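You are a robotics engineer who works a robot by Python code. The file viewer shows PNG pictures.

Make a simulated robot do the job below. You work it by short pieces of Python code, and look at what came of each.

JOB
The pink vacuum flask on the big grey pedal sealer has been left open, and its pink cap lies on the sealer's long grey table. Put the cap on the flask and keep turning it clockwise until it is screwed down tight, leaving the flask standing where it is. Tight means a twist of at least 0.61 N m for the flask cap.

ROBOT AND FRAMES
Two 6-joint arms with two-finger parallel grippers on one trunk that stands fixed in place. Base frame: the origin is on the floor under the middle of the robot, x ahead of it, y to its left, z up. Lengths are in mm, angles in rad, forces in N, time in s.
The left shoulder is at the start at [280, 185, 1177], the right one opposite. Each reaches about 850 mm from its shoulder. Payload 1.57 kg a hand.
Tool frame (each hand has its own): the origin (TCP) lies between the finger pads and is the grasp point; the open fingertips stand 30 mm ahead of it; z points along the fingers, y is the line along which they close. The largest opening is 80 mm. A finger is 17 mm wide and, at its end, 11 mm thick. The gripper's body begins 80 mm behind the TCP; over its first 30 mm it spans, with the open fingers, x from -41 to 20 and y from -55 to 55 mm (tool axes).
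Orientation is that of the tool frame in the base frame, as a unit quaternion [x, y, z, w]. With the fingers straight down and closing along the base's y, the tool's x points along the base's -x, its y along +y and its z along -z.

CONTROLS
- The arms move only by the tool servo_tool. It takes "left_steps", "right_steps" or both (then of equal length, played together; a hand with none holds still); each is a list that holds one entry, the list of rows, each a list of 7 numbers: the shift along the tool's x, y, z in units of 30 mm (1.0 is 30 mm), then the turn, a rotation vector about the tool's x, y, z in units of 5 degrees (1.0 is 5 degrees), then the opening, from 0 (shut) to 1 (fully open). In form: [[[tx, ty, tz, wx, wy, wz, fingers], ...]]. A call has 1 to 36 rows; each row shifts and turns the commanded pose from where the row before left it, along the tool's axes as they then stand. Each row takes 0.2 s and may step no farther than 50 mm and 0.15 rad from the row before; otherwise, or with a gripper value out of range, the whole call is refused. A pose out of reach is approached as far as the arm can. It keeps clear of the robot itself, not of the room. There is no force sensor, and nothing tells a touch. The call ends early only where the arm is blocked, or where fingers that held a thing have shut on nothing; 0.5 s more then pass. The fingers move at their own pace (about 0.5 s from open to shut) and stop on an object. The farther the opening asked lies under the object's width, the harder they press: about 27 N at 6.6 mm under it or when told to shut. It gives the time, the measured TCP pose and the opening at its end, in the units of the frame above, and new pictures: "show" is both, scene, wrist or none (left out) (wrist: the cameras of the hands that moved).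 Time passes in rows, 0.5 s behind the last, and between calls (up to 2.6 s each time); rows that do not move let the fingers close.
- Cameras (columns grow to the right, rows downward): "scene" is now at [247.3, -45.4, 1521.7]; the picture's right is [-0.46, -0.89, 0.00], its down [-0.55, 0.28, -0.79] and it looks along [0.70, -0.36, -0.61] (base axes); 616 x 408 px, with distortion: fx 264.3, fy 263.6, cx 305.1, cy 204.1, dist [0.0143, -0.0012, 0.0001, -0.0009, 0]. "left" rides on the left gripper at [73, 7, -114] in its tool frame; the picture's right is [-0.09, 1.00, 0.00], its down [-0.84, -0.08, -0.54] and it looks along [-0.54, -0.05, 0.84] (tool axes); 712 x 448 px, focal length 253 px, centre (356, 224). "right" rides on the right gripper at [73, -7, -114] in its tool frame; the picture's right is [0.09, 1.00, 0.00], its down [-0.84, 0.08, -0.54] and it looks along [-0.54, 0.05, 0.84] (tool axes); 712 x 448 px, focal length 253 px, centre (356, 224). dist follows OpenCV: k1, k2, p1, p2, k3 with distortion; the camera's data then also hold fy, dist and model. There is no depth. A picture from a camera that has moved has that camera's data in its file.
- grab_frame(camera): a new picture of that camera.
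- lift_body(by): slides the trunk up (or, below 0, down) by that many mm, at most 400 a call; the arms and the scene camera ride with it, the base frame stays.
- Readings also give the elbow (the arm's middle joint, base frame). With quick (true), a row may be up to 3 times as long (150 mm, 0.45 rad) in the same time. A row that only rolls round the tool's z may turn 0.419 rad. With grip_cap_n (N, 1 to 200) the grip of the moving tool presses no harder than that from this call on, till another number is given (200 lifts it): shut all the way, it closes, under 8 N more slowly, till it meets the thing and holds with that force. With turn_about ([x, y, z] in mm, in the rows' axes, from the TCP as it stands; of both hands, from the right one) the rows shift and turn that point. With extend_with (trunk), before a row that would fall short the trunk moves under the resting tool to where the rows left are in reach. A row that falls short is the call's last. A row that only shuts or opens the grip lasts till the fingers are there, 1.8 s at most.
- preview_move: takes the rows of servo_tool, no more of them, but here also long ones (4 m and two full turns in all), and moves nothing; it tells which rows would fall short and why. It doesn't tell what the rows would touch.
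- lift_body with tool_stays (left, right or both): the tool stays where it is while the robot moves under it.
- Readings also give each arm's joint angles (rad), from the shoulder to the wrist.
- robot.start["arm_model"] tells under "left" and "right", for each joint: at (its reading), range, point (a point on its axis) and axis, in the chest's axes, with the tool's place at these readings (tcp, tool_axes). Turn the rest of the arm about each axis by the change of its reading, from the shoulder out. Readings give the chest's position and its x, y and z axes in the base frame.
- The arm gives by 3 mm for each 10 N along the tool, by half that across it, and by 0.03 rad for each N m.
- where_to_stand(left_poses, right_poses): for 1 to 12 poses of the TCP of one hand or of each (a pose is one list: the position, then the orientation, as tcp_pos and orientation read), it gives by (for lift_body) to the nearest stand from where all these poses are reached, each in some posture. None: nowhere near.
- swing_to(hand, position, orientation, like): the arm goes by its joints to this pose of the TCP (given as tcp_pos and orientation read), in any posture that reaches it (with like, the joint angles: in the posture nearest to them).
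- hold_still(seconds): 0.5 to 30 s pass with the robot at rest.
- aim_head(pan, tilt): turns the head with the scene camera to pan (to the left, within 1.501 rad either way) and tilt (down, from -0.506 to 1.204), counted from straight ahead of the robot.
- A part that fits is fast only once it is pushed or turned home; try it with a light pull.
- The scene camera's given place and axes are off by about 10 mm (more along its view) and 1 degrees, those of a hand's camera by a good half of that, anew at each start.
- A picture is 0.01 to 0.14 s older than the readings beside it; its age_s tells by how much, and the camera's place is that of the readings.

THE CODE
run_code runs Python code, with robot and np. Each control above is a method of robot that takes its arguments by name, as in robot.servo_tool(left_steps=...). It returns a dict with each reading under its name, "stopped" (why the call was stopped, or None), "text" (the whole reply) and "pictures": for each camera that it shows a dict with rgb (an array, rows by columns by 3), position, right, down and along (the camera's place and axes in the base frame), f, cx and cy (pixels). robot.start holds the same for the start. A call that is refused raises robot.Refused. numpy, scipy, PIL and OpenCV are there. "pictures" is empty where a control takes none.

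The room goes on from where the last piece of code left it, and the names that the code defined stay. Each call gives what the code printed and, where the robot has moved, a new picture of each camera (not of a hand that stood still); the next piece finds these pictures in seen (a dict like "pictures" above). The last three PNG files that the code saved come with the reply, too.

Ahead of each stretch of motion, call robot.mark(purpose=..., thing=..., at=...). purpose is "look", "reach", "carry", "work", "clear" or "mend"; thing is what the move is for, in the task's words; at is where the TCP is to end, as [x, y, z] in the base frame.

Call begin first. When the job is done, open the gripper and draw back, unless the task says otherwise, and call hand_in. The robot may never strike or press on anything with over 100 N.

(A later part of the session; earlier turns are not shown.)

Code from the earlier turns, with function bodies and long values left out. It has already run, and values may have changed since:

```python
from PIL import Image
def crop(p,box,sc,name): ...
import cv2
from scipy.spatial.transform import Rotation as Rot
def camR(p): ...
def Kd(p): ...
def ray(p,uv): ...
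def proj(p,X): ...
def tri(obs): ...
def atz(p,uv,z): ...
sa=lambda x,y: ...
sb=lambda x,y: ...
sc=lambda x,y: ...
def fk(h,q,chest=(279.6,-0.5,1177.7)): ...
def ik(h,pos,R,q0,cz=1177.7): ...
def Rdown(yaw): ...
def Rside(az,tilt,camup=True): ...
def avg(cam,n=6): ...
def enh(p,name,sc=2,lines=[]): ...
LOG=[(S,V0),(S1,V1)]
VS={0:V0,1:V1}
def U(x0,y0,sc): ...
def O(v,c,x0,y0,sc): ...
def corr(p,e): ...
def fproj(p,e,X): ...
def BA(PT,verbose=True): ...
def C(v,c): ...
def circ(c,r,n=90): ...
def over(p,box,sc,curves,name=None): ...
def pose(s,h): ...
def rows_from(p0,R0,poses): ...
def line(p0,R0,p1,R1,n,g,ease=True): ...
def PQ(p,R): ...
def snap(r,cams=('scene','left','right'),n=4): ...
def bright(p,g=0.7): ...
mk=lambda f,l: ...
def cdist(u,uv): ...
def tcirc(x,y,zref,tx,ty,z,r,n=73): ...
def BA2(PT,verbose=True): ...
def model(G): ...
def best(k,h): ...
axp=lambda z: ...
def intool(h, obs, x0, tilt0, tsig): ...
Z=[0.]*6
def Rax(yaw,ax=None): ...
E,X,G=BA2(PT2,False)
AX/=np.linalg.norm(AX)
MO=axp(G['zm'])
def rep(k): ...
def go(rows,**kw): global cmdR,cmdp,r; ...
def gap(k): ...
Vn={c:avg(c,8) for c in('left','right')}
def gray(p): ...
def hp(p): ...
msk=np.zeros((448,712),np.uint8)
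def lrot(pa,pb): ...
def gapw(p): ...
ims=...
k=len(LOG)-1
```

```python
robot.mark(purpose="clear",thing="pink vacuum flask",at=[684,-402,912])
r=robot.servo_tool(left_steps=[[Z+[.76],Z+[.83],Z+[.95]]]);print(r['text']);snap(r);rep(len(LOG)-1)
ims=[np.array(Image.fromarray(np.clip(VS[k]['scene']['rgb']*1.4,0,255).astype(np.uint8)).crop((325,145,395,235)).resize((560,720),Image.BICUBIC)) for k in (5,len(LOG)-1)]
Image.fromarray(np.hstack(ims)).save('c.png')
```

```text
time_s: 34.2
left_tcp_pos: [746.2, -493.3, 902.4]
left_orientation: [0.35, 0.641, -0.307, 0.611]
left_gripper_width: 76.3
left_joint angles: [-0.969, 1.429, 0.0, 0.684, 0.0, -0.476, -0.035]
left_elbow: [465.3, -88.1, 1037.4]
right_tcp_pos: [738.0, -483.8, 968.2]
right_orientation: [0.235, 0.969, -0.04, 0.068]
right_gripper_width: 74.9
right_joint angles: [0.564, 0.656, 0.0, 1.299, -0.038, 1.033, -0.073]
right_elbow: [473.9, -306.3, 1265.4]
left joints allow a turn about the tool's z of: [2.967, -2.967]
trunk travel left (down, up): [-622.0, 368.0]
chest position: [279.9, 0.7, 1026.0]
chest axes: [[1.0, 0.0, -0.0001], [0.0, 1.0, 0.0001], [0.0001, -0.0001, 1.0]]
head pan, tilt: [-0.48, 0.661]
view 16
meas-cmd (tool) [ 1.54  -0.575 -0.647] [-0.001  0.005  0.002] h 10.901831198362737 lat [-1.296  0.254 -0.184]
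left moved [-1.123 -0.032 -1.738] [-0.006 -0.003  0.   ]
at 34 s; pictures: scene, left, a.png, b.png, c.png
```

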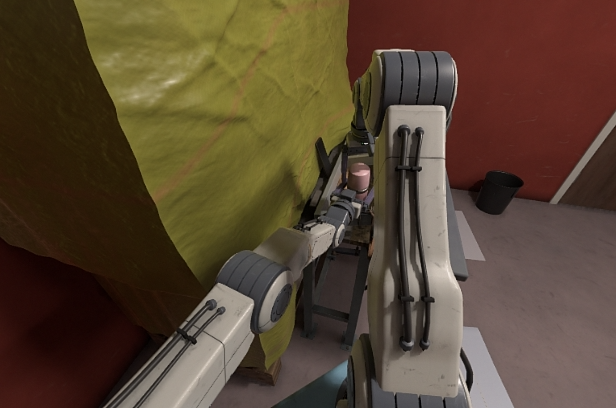

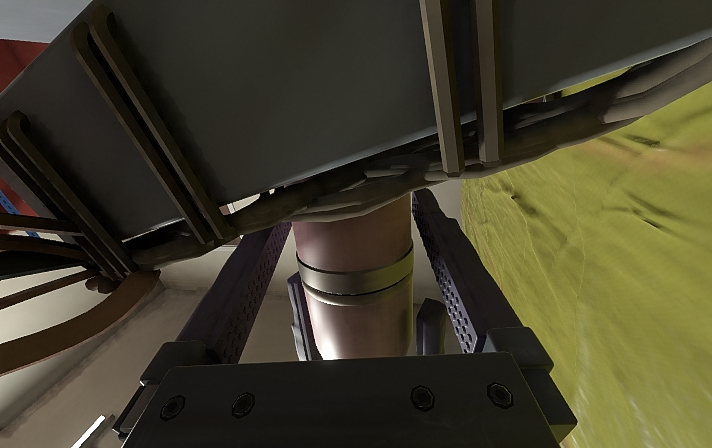

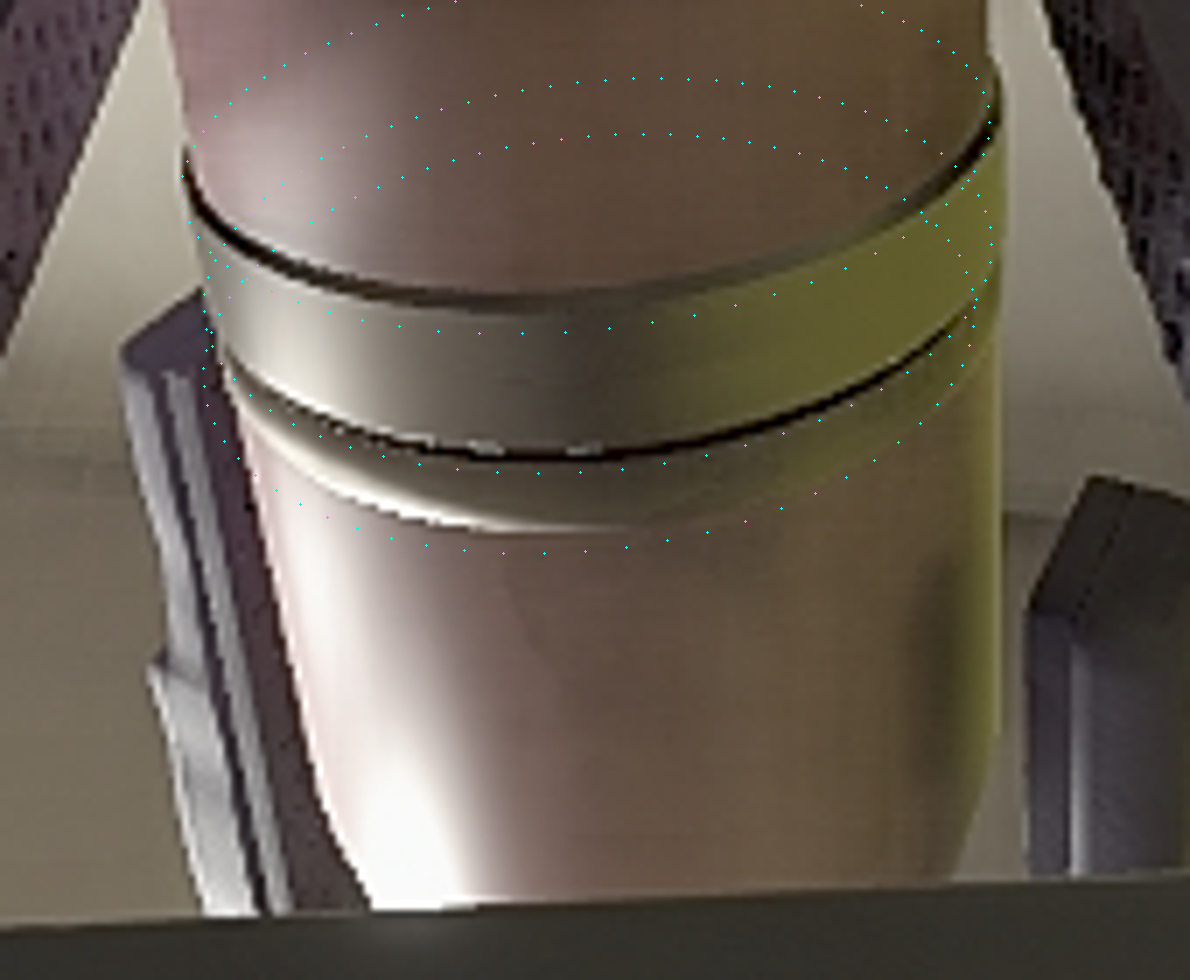

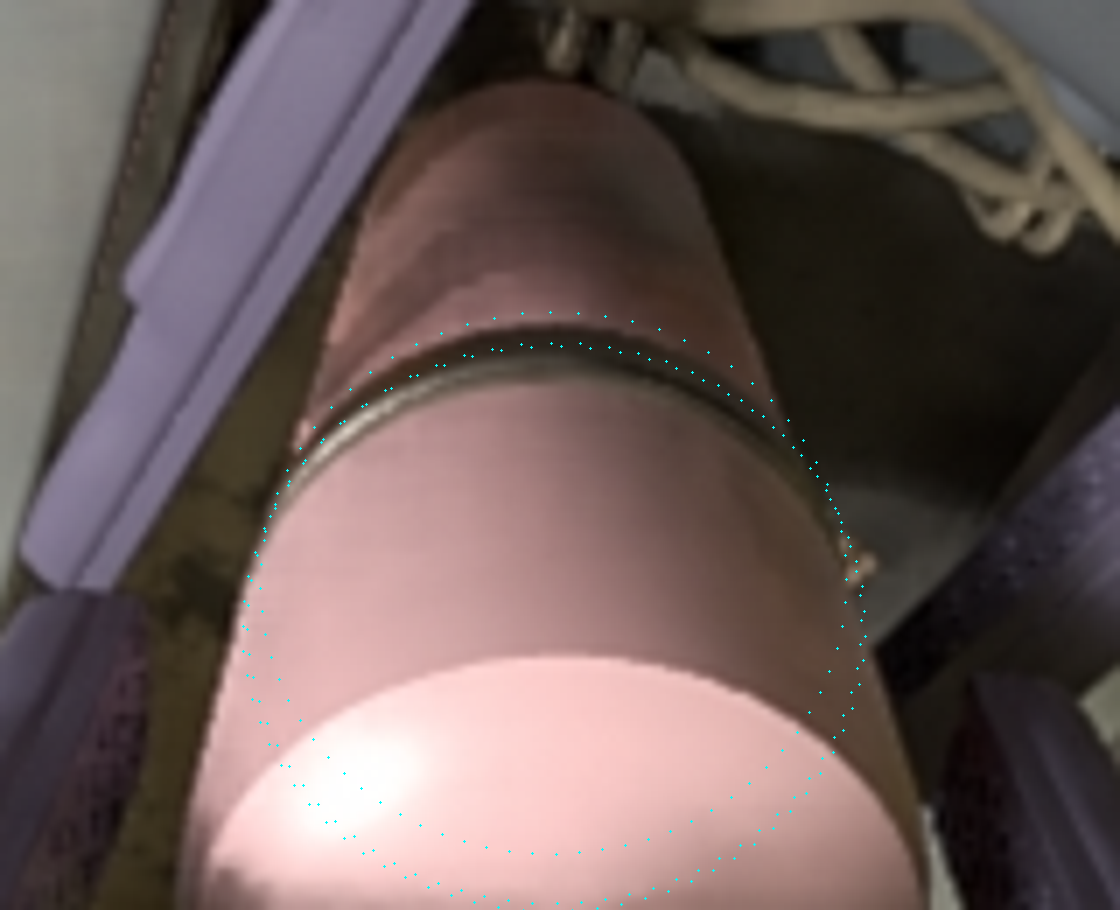

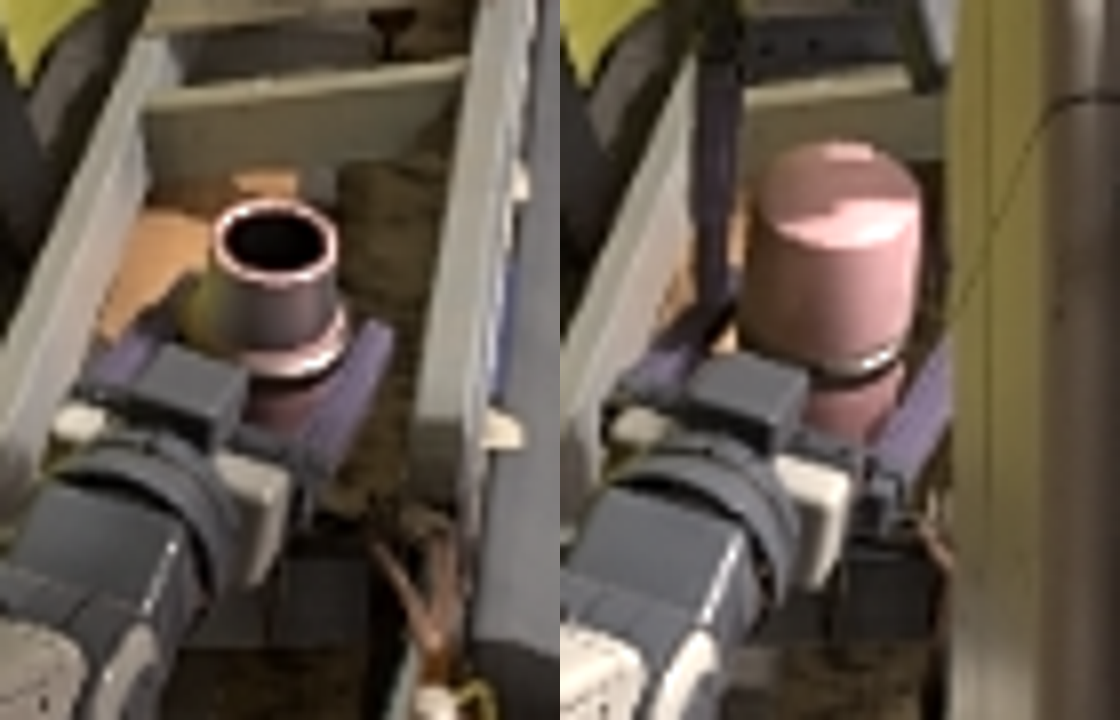

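```python
dl=[6,13,20,24,24,20,13,6];dr=[5,11,17,20,20,17,11,5]
rl=[[0,0,-d/30,0,0,0,1] for d in dl];rr=[[0,0,-d/30,0,0,0,1] for d in dr]
t=robot.preview_move(left_steps=[rl],right_steps=[rr])['text'];print(t)
if 'every row' in t:
    robot.mark(purpose="clear",thing="pink vacuum flask and pink cap",at=[*map(float,MO+AX*117)])
    r=robot.servo_tool(left_steps=[rl],right_steps=[rr]);print(r['text']);snap(r);k=len(LOG)-1
    over(C(k,'left'),(260,90,450,270),6,model(G)[1:3],'a.png')
    ims=[np.array(Image.fromarray(np.clip(VS[j]['scene']['rgb']*1.4,0,255).astype(np.uint8)).crop((305,135,395,255)).resize((630,840),Image.BICUBIC)) for j in (2,k)]
    Image.fromarray(np.hstack(ims)).save('c.png')
```

```text
every row is in reach
time_s: 36.3
left_tcp_pos: [674.7, -389.6, 911.6]
left_orientation: [0.35, 0.641, -0.307, 0.611]
left_gripper_width: 79.7
left_joint angles: [-0.969, 1.033, 0.0, 1.6, 0.002, -0.998, -0.035]
left_elbow: [451.1, -66.0, 1163.9]
right_tcp_pos: [725.5, -472.7, 1073.4]
right_orientation: [0.235, 0.969, -0.04, 0.068]
right_gripper_width: 79.5
right_joint angles: [0.557, 0.55, 0.0, 1.119, -0.035, 1.319, -0.077]
right_elbow: [451.8, -290.7, 1287.4]
left joints allow a turn about the tool's z of: [2.967, -2.967]
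right joints allow a turn about the tool's z of: [2.967, -2.793]
trunk travel left (down, up): [-622.0, 368.0]
chest position: [279.9, 0.7, 1026.0]
chest axes: [[1.0, 0.0, -0.0001], [0.0, 1.0, 0.0001], [0.0001, -0.0001, 1.0]]
head pan, tilt: [-0.48, 0.661]
view 17
at 36 s; pictures: scene, right, left, a.png, c.png
```

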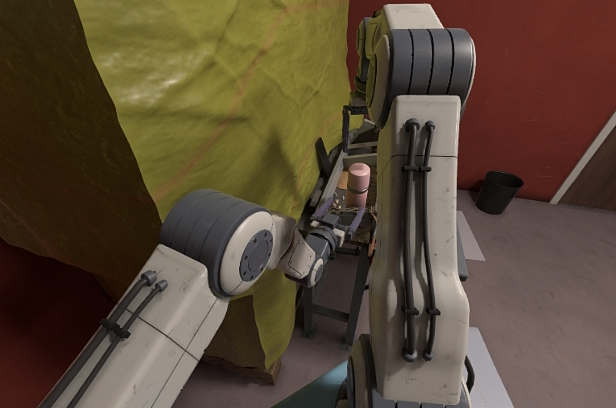

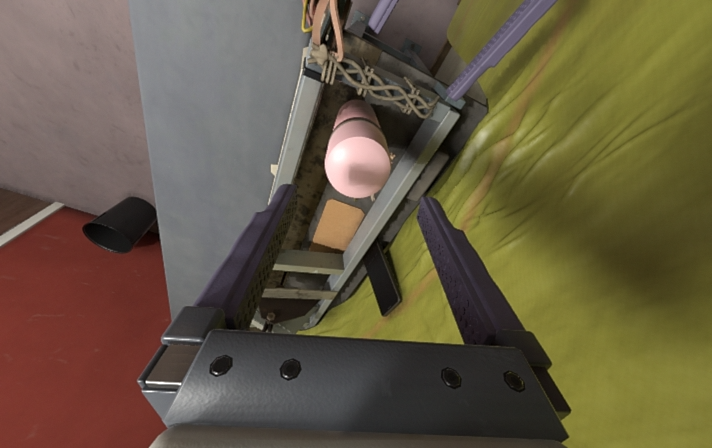

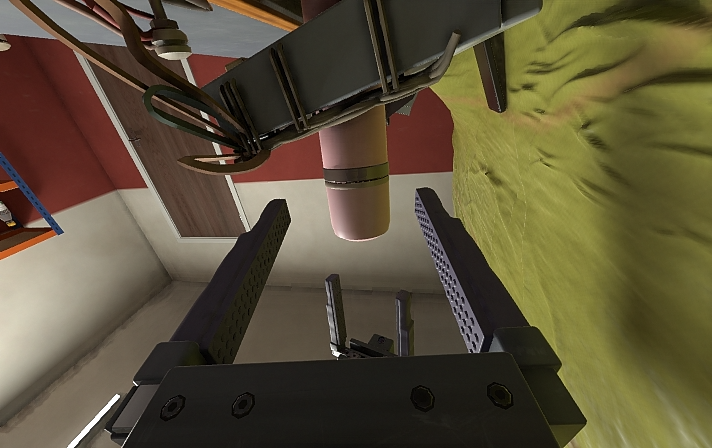

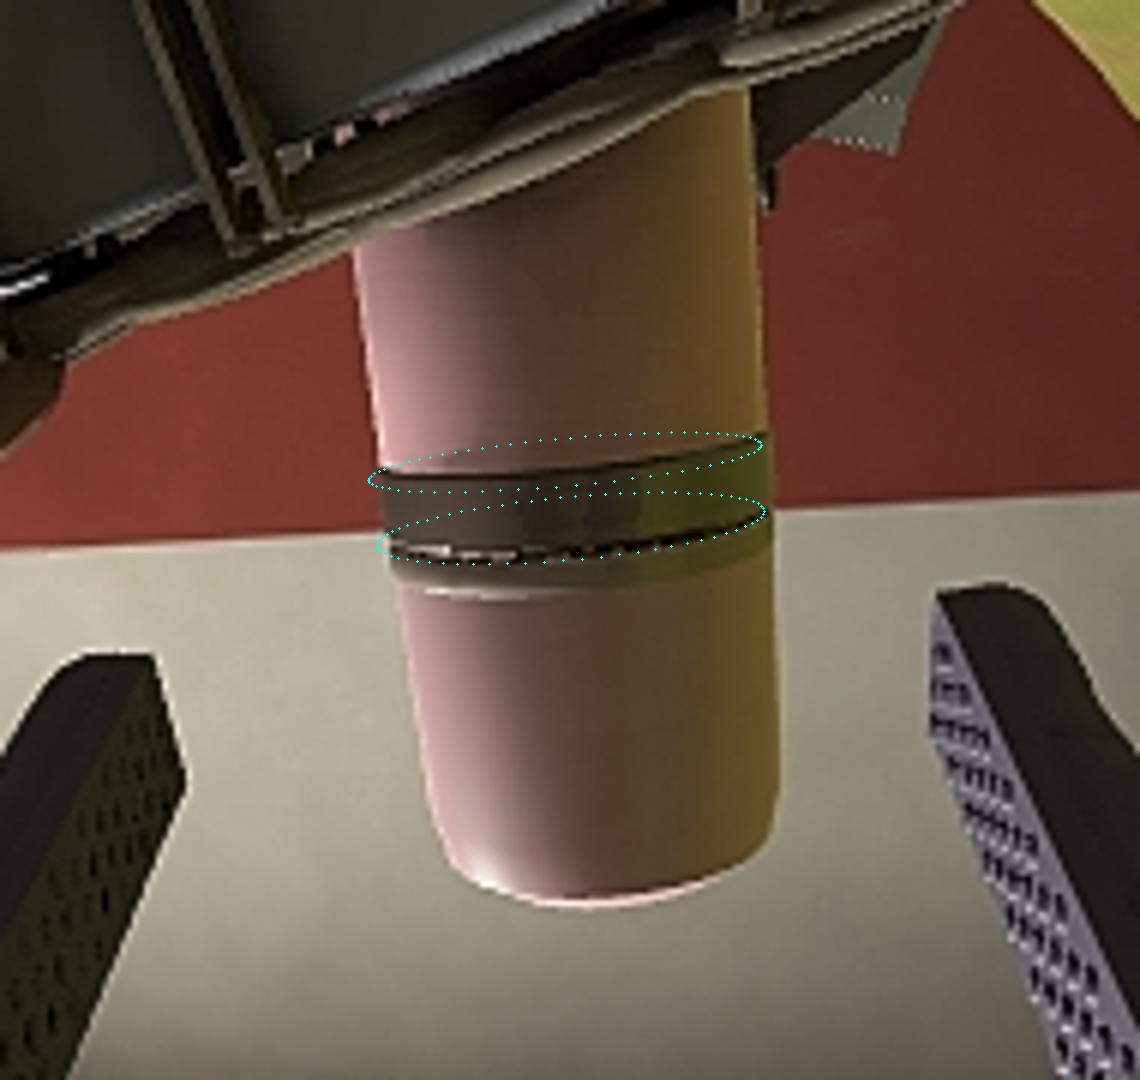

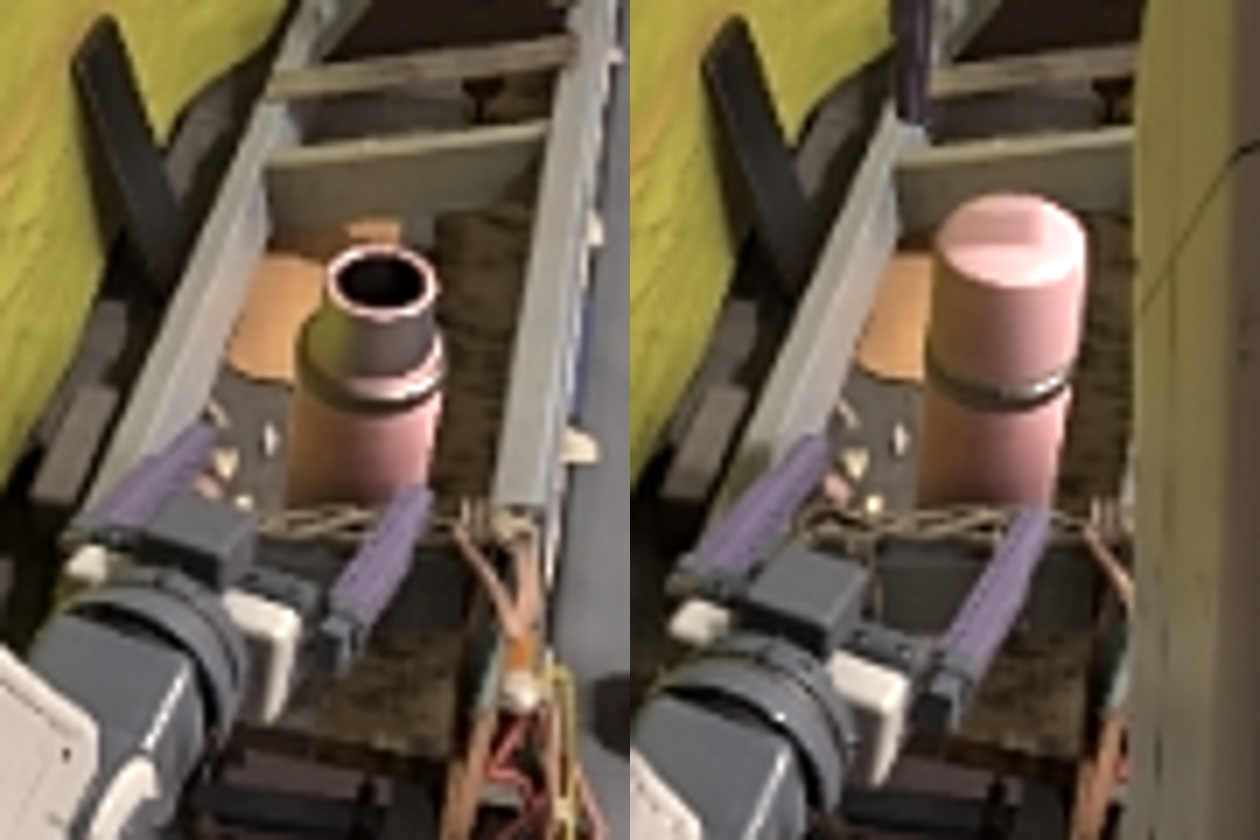

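Request:
hand_in()

```text
Handed in.
```

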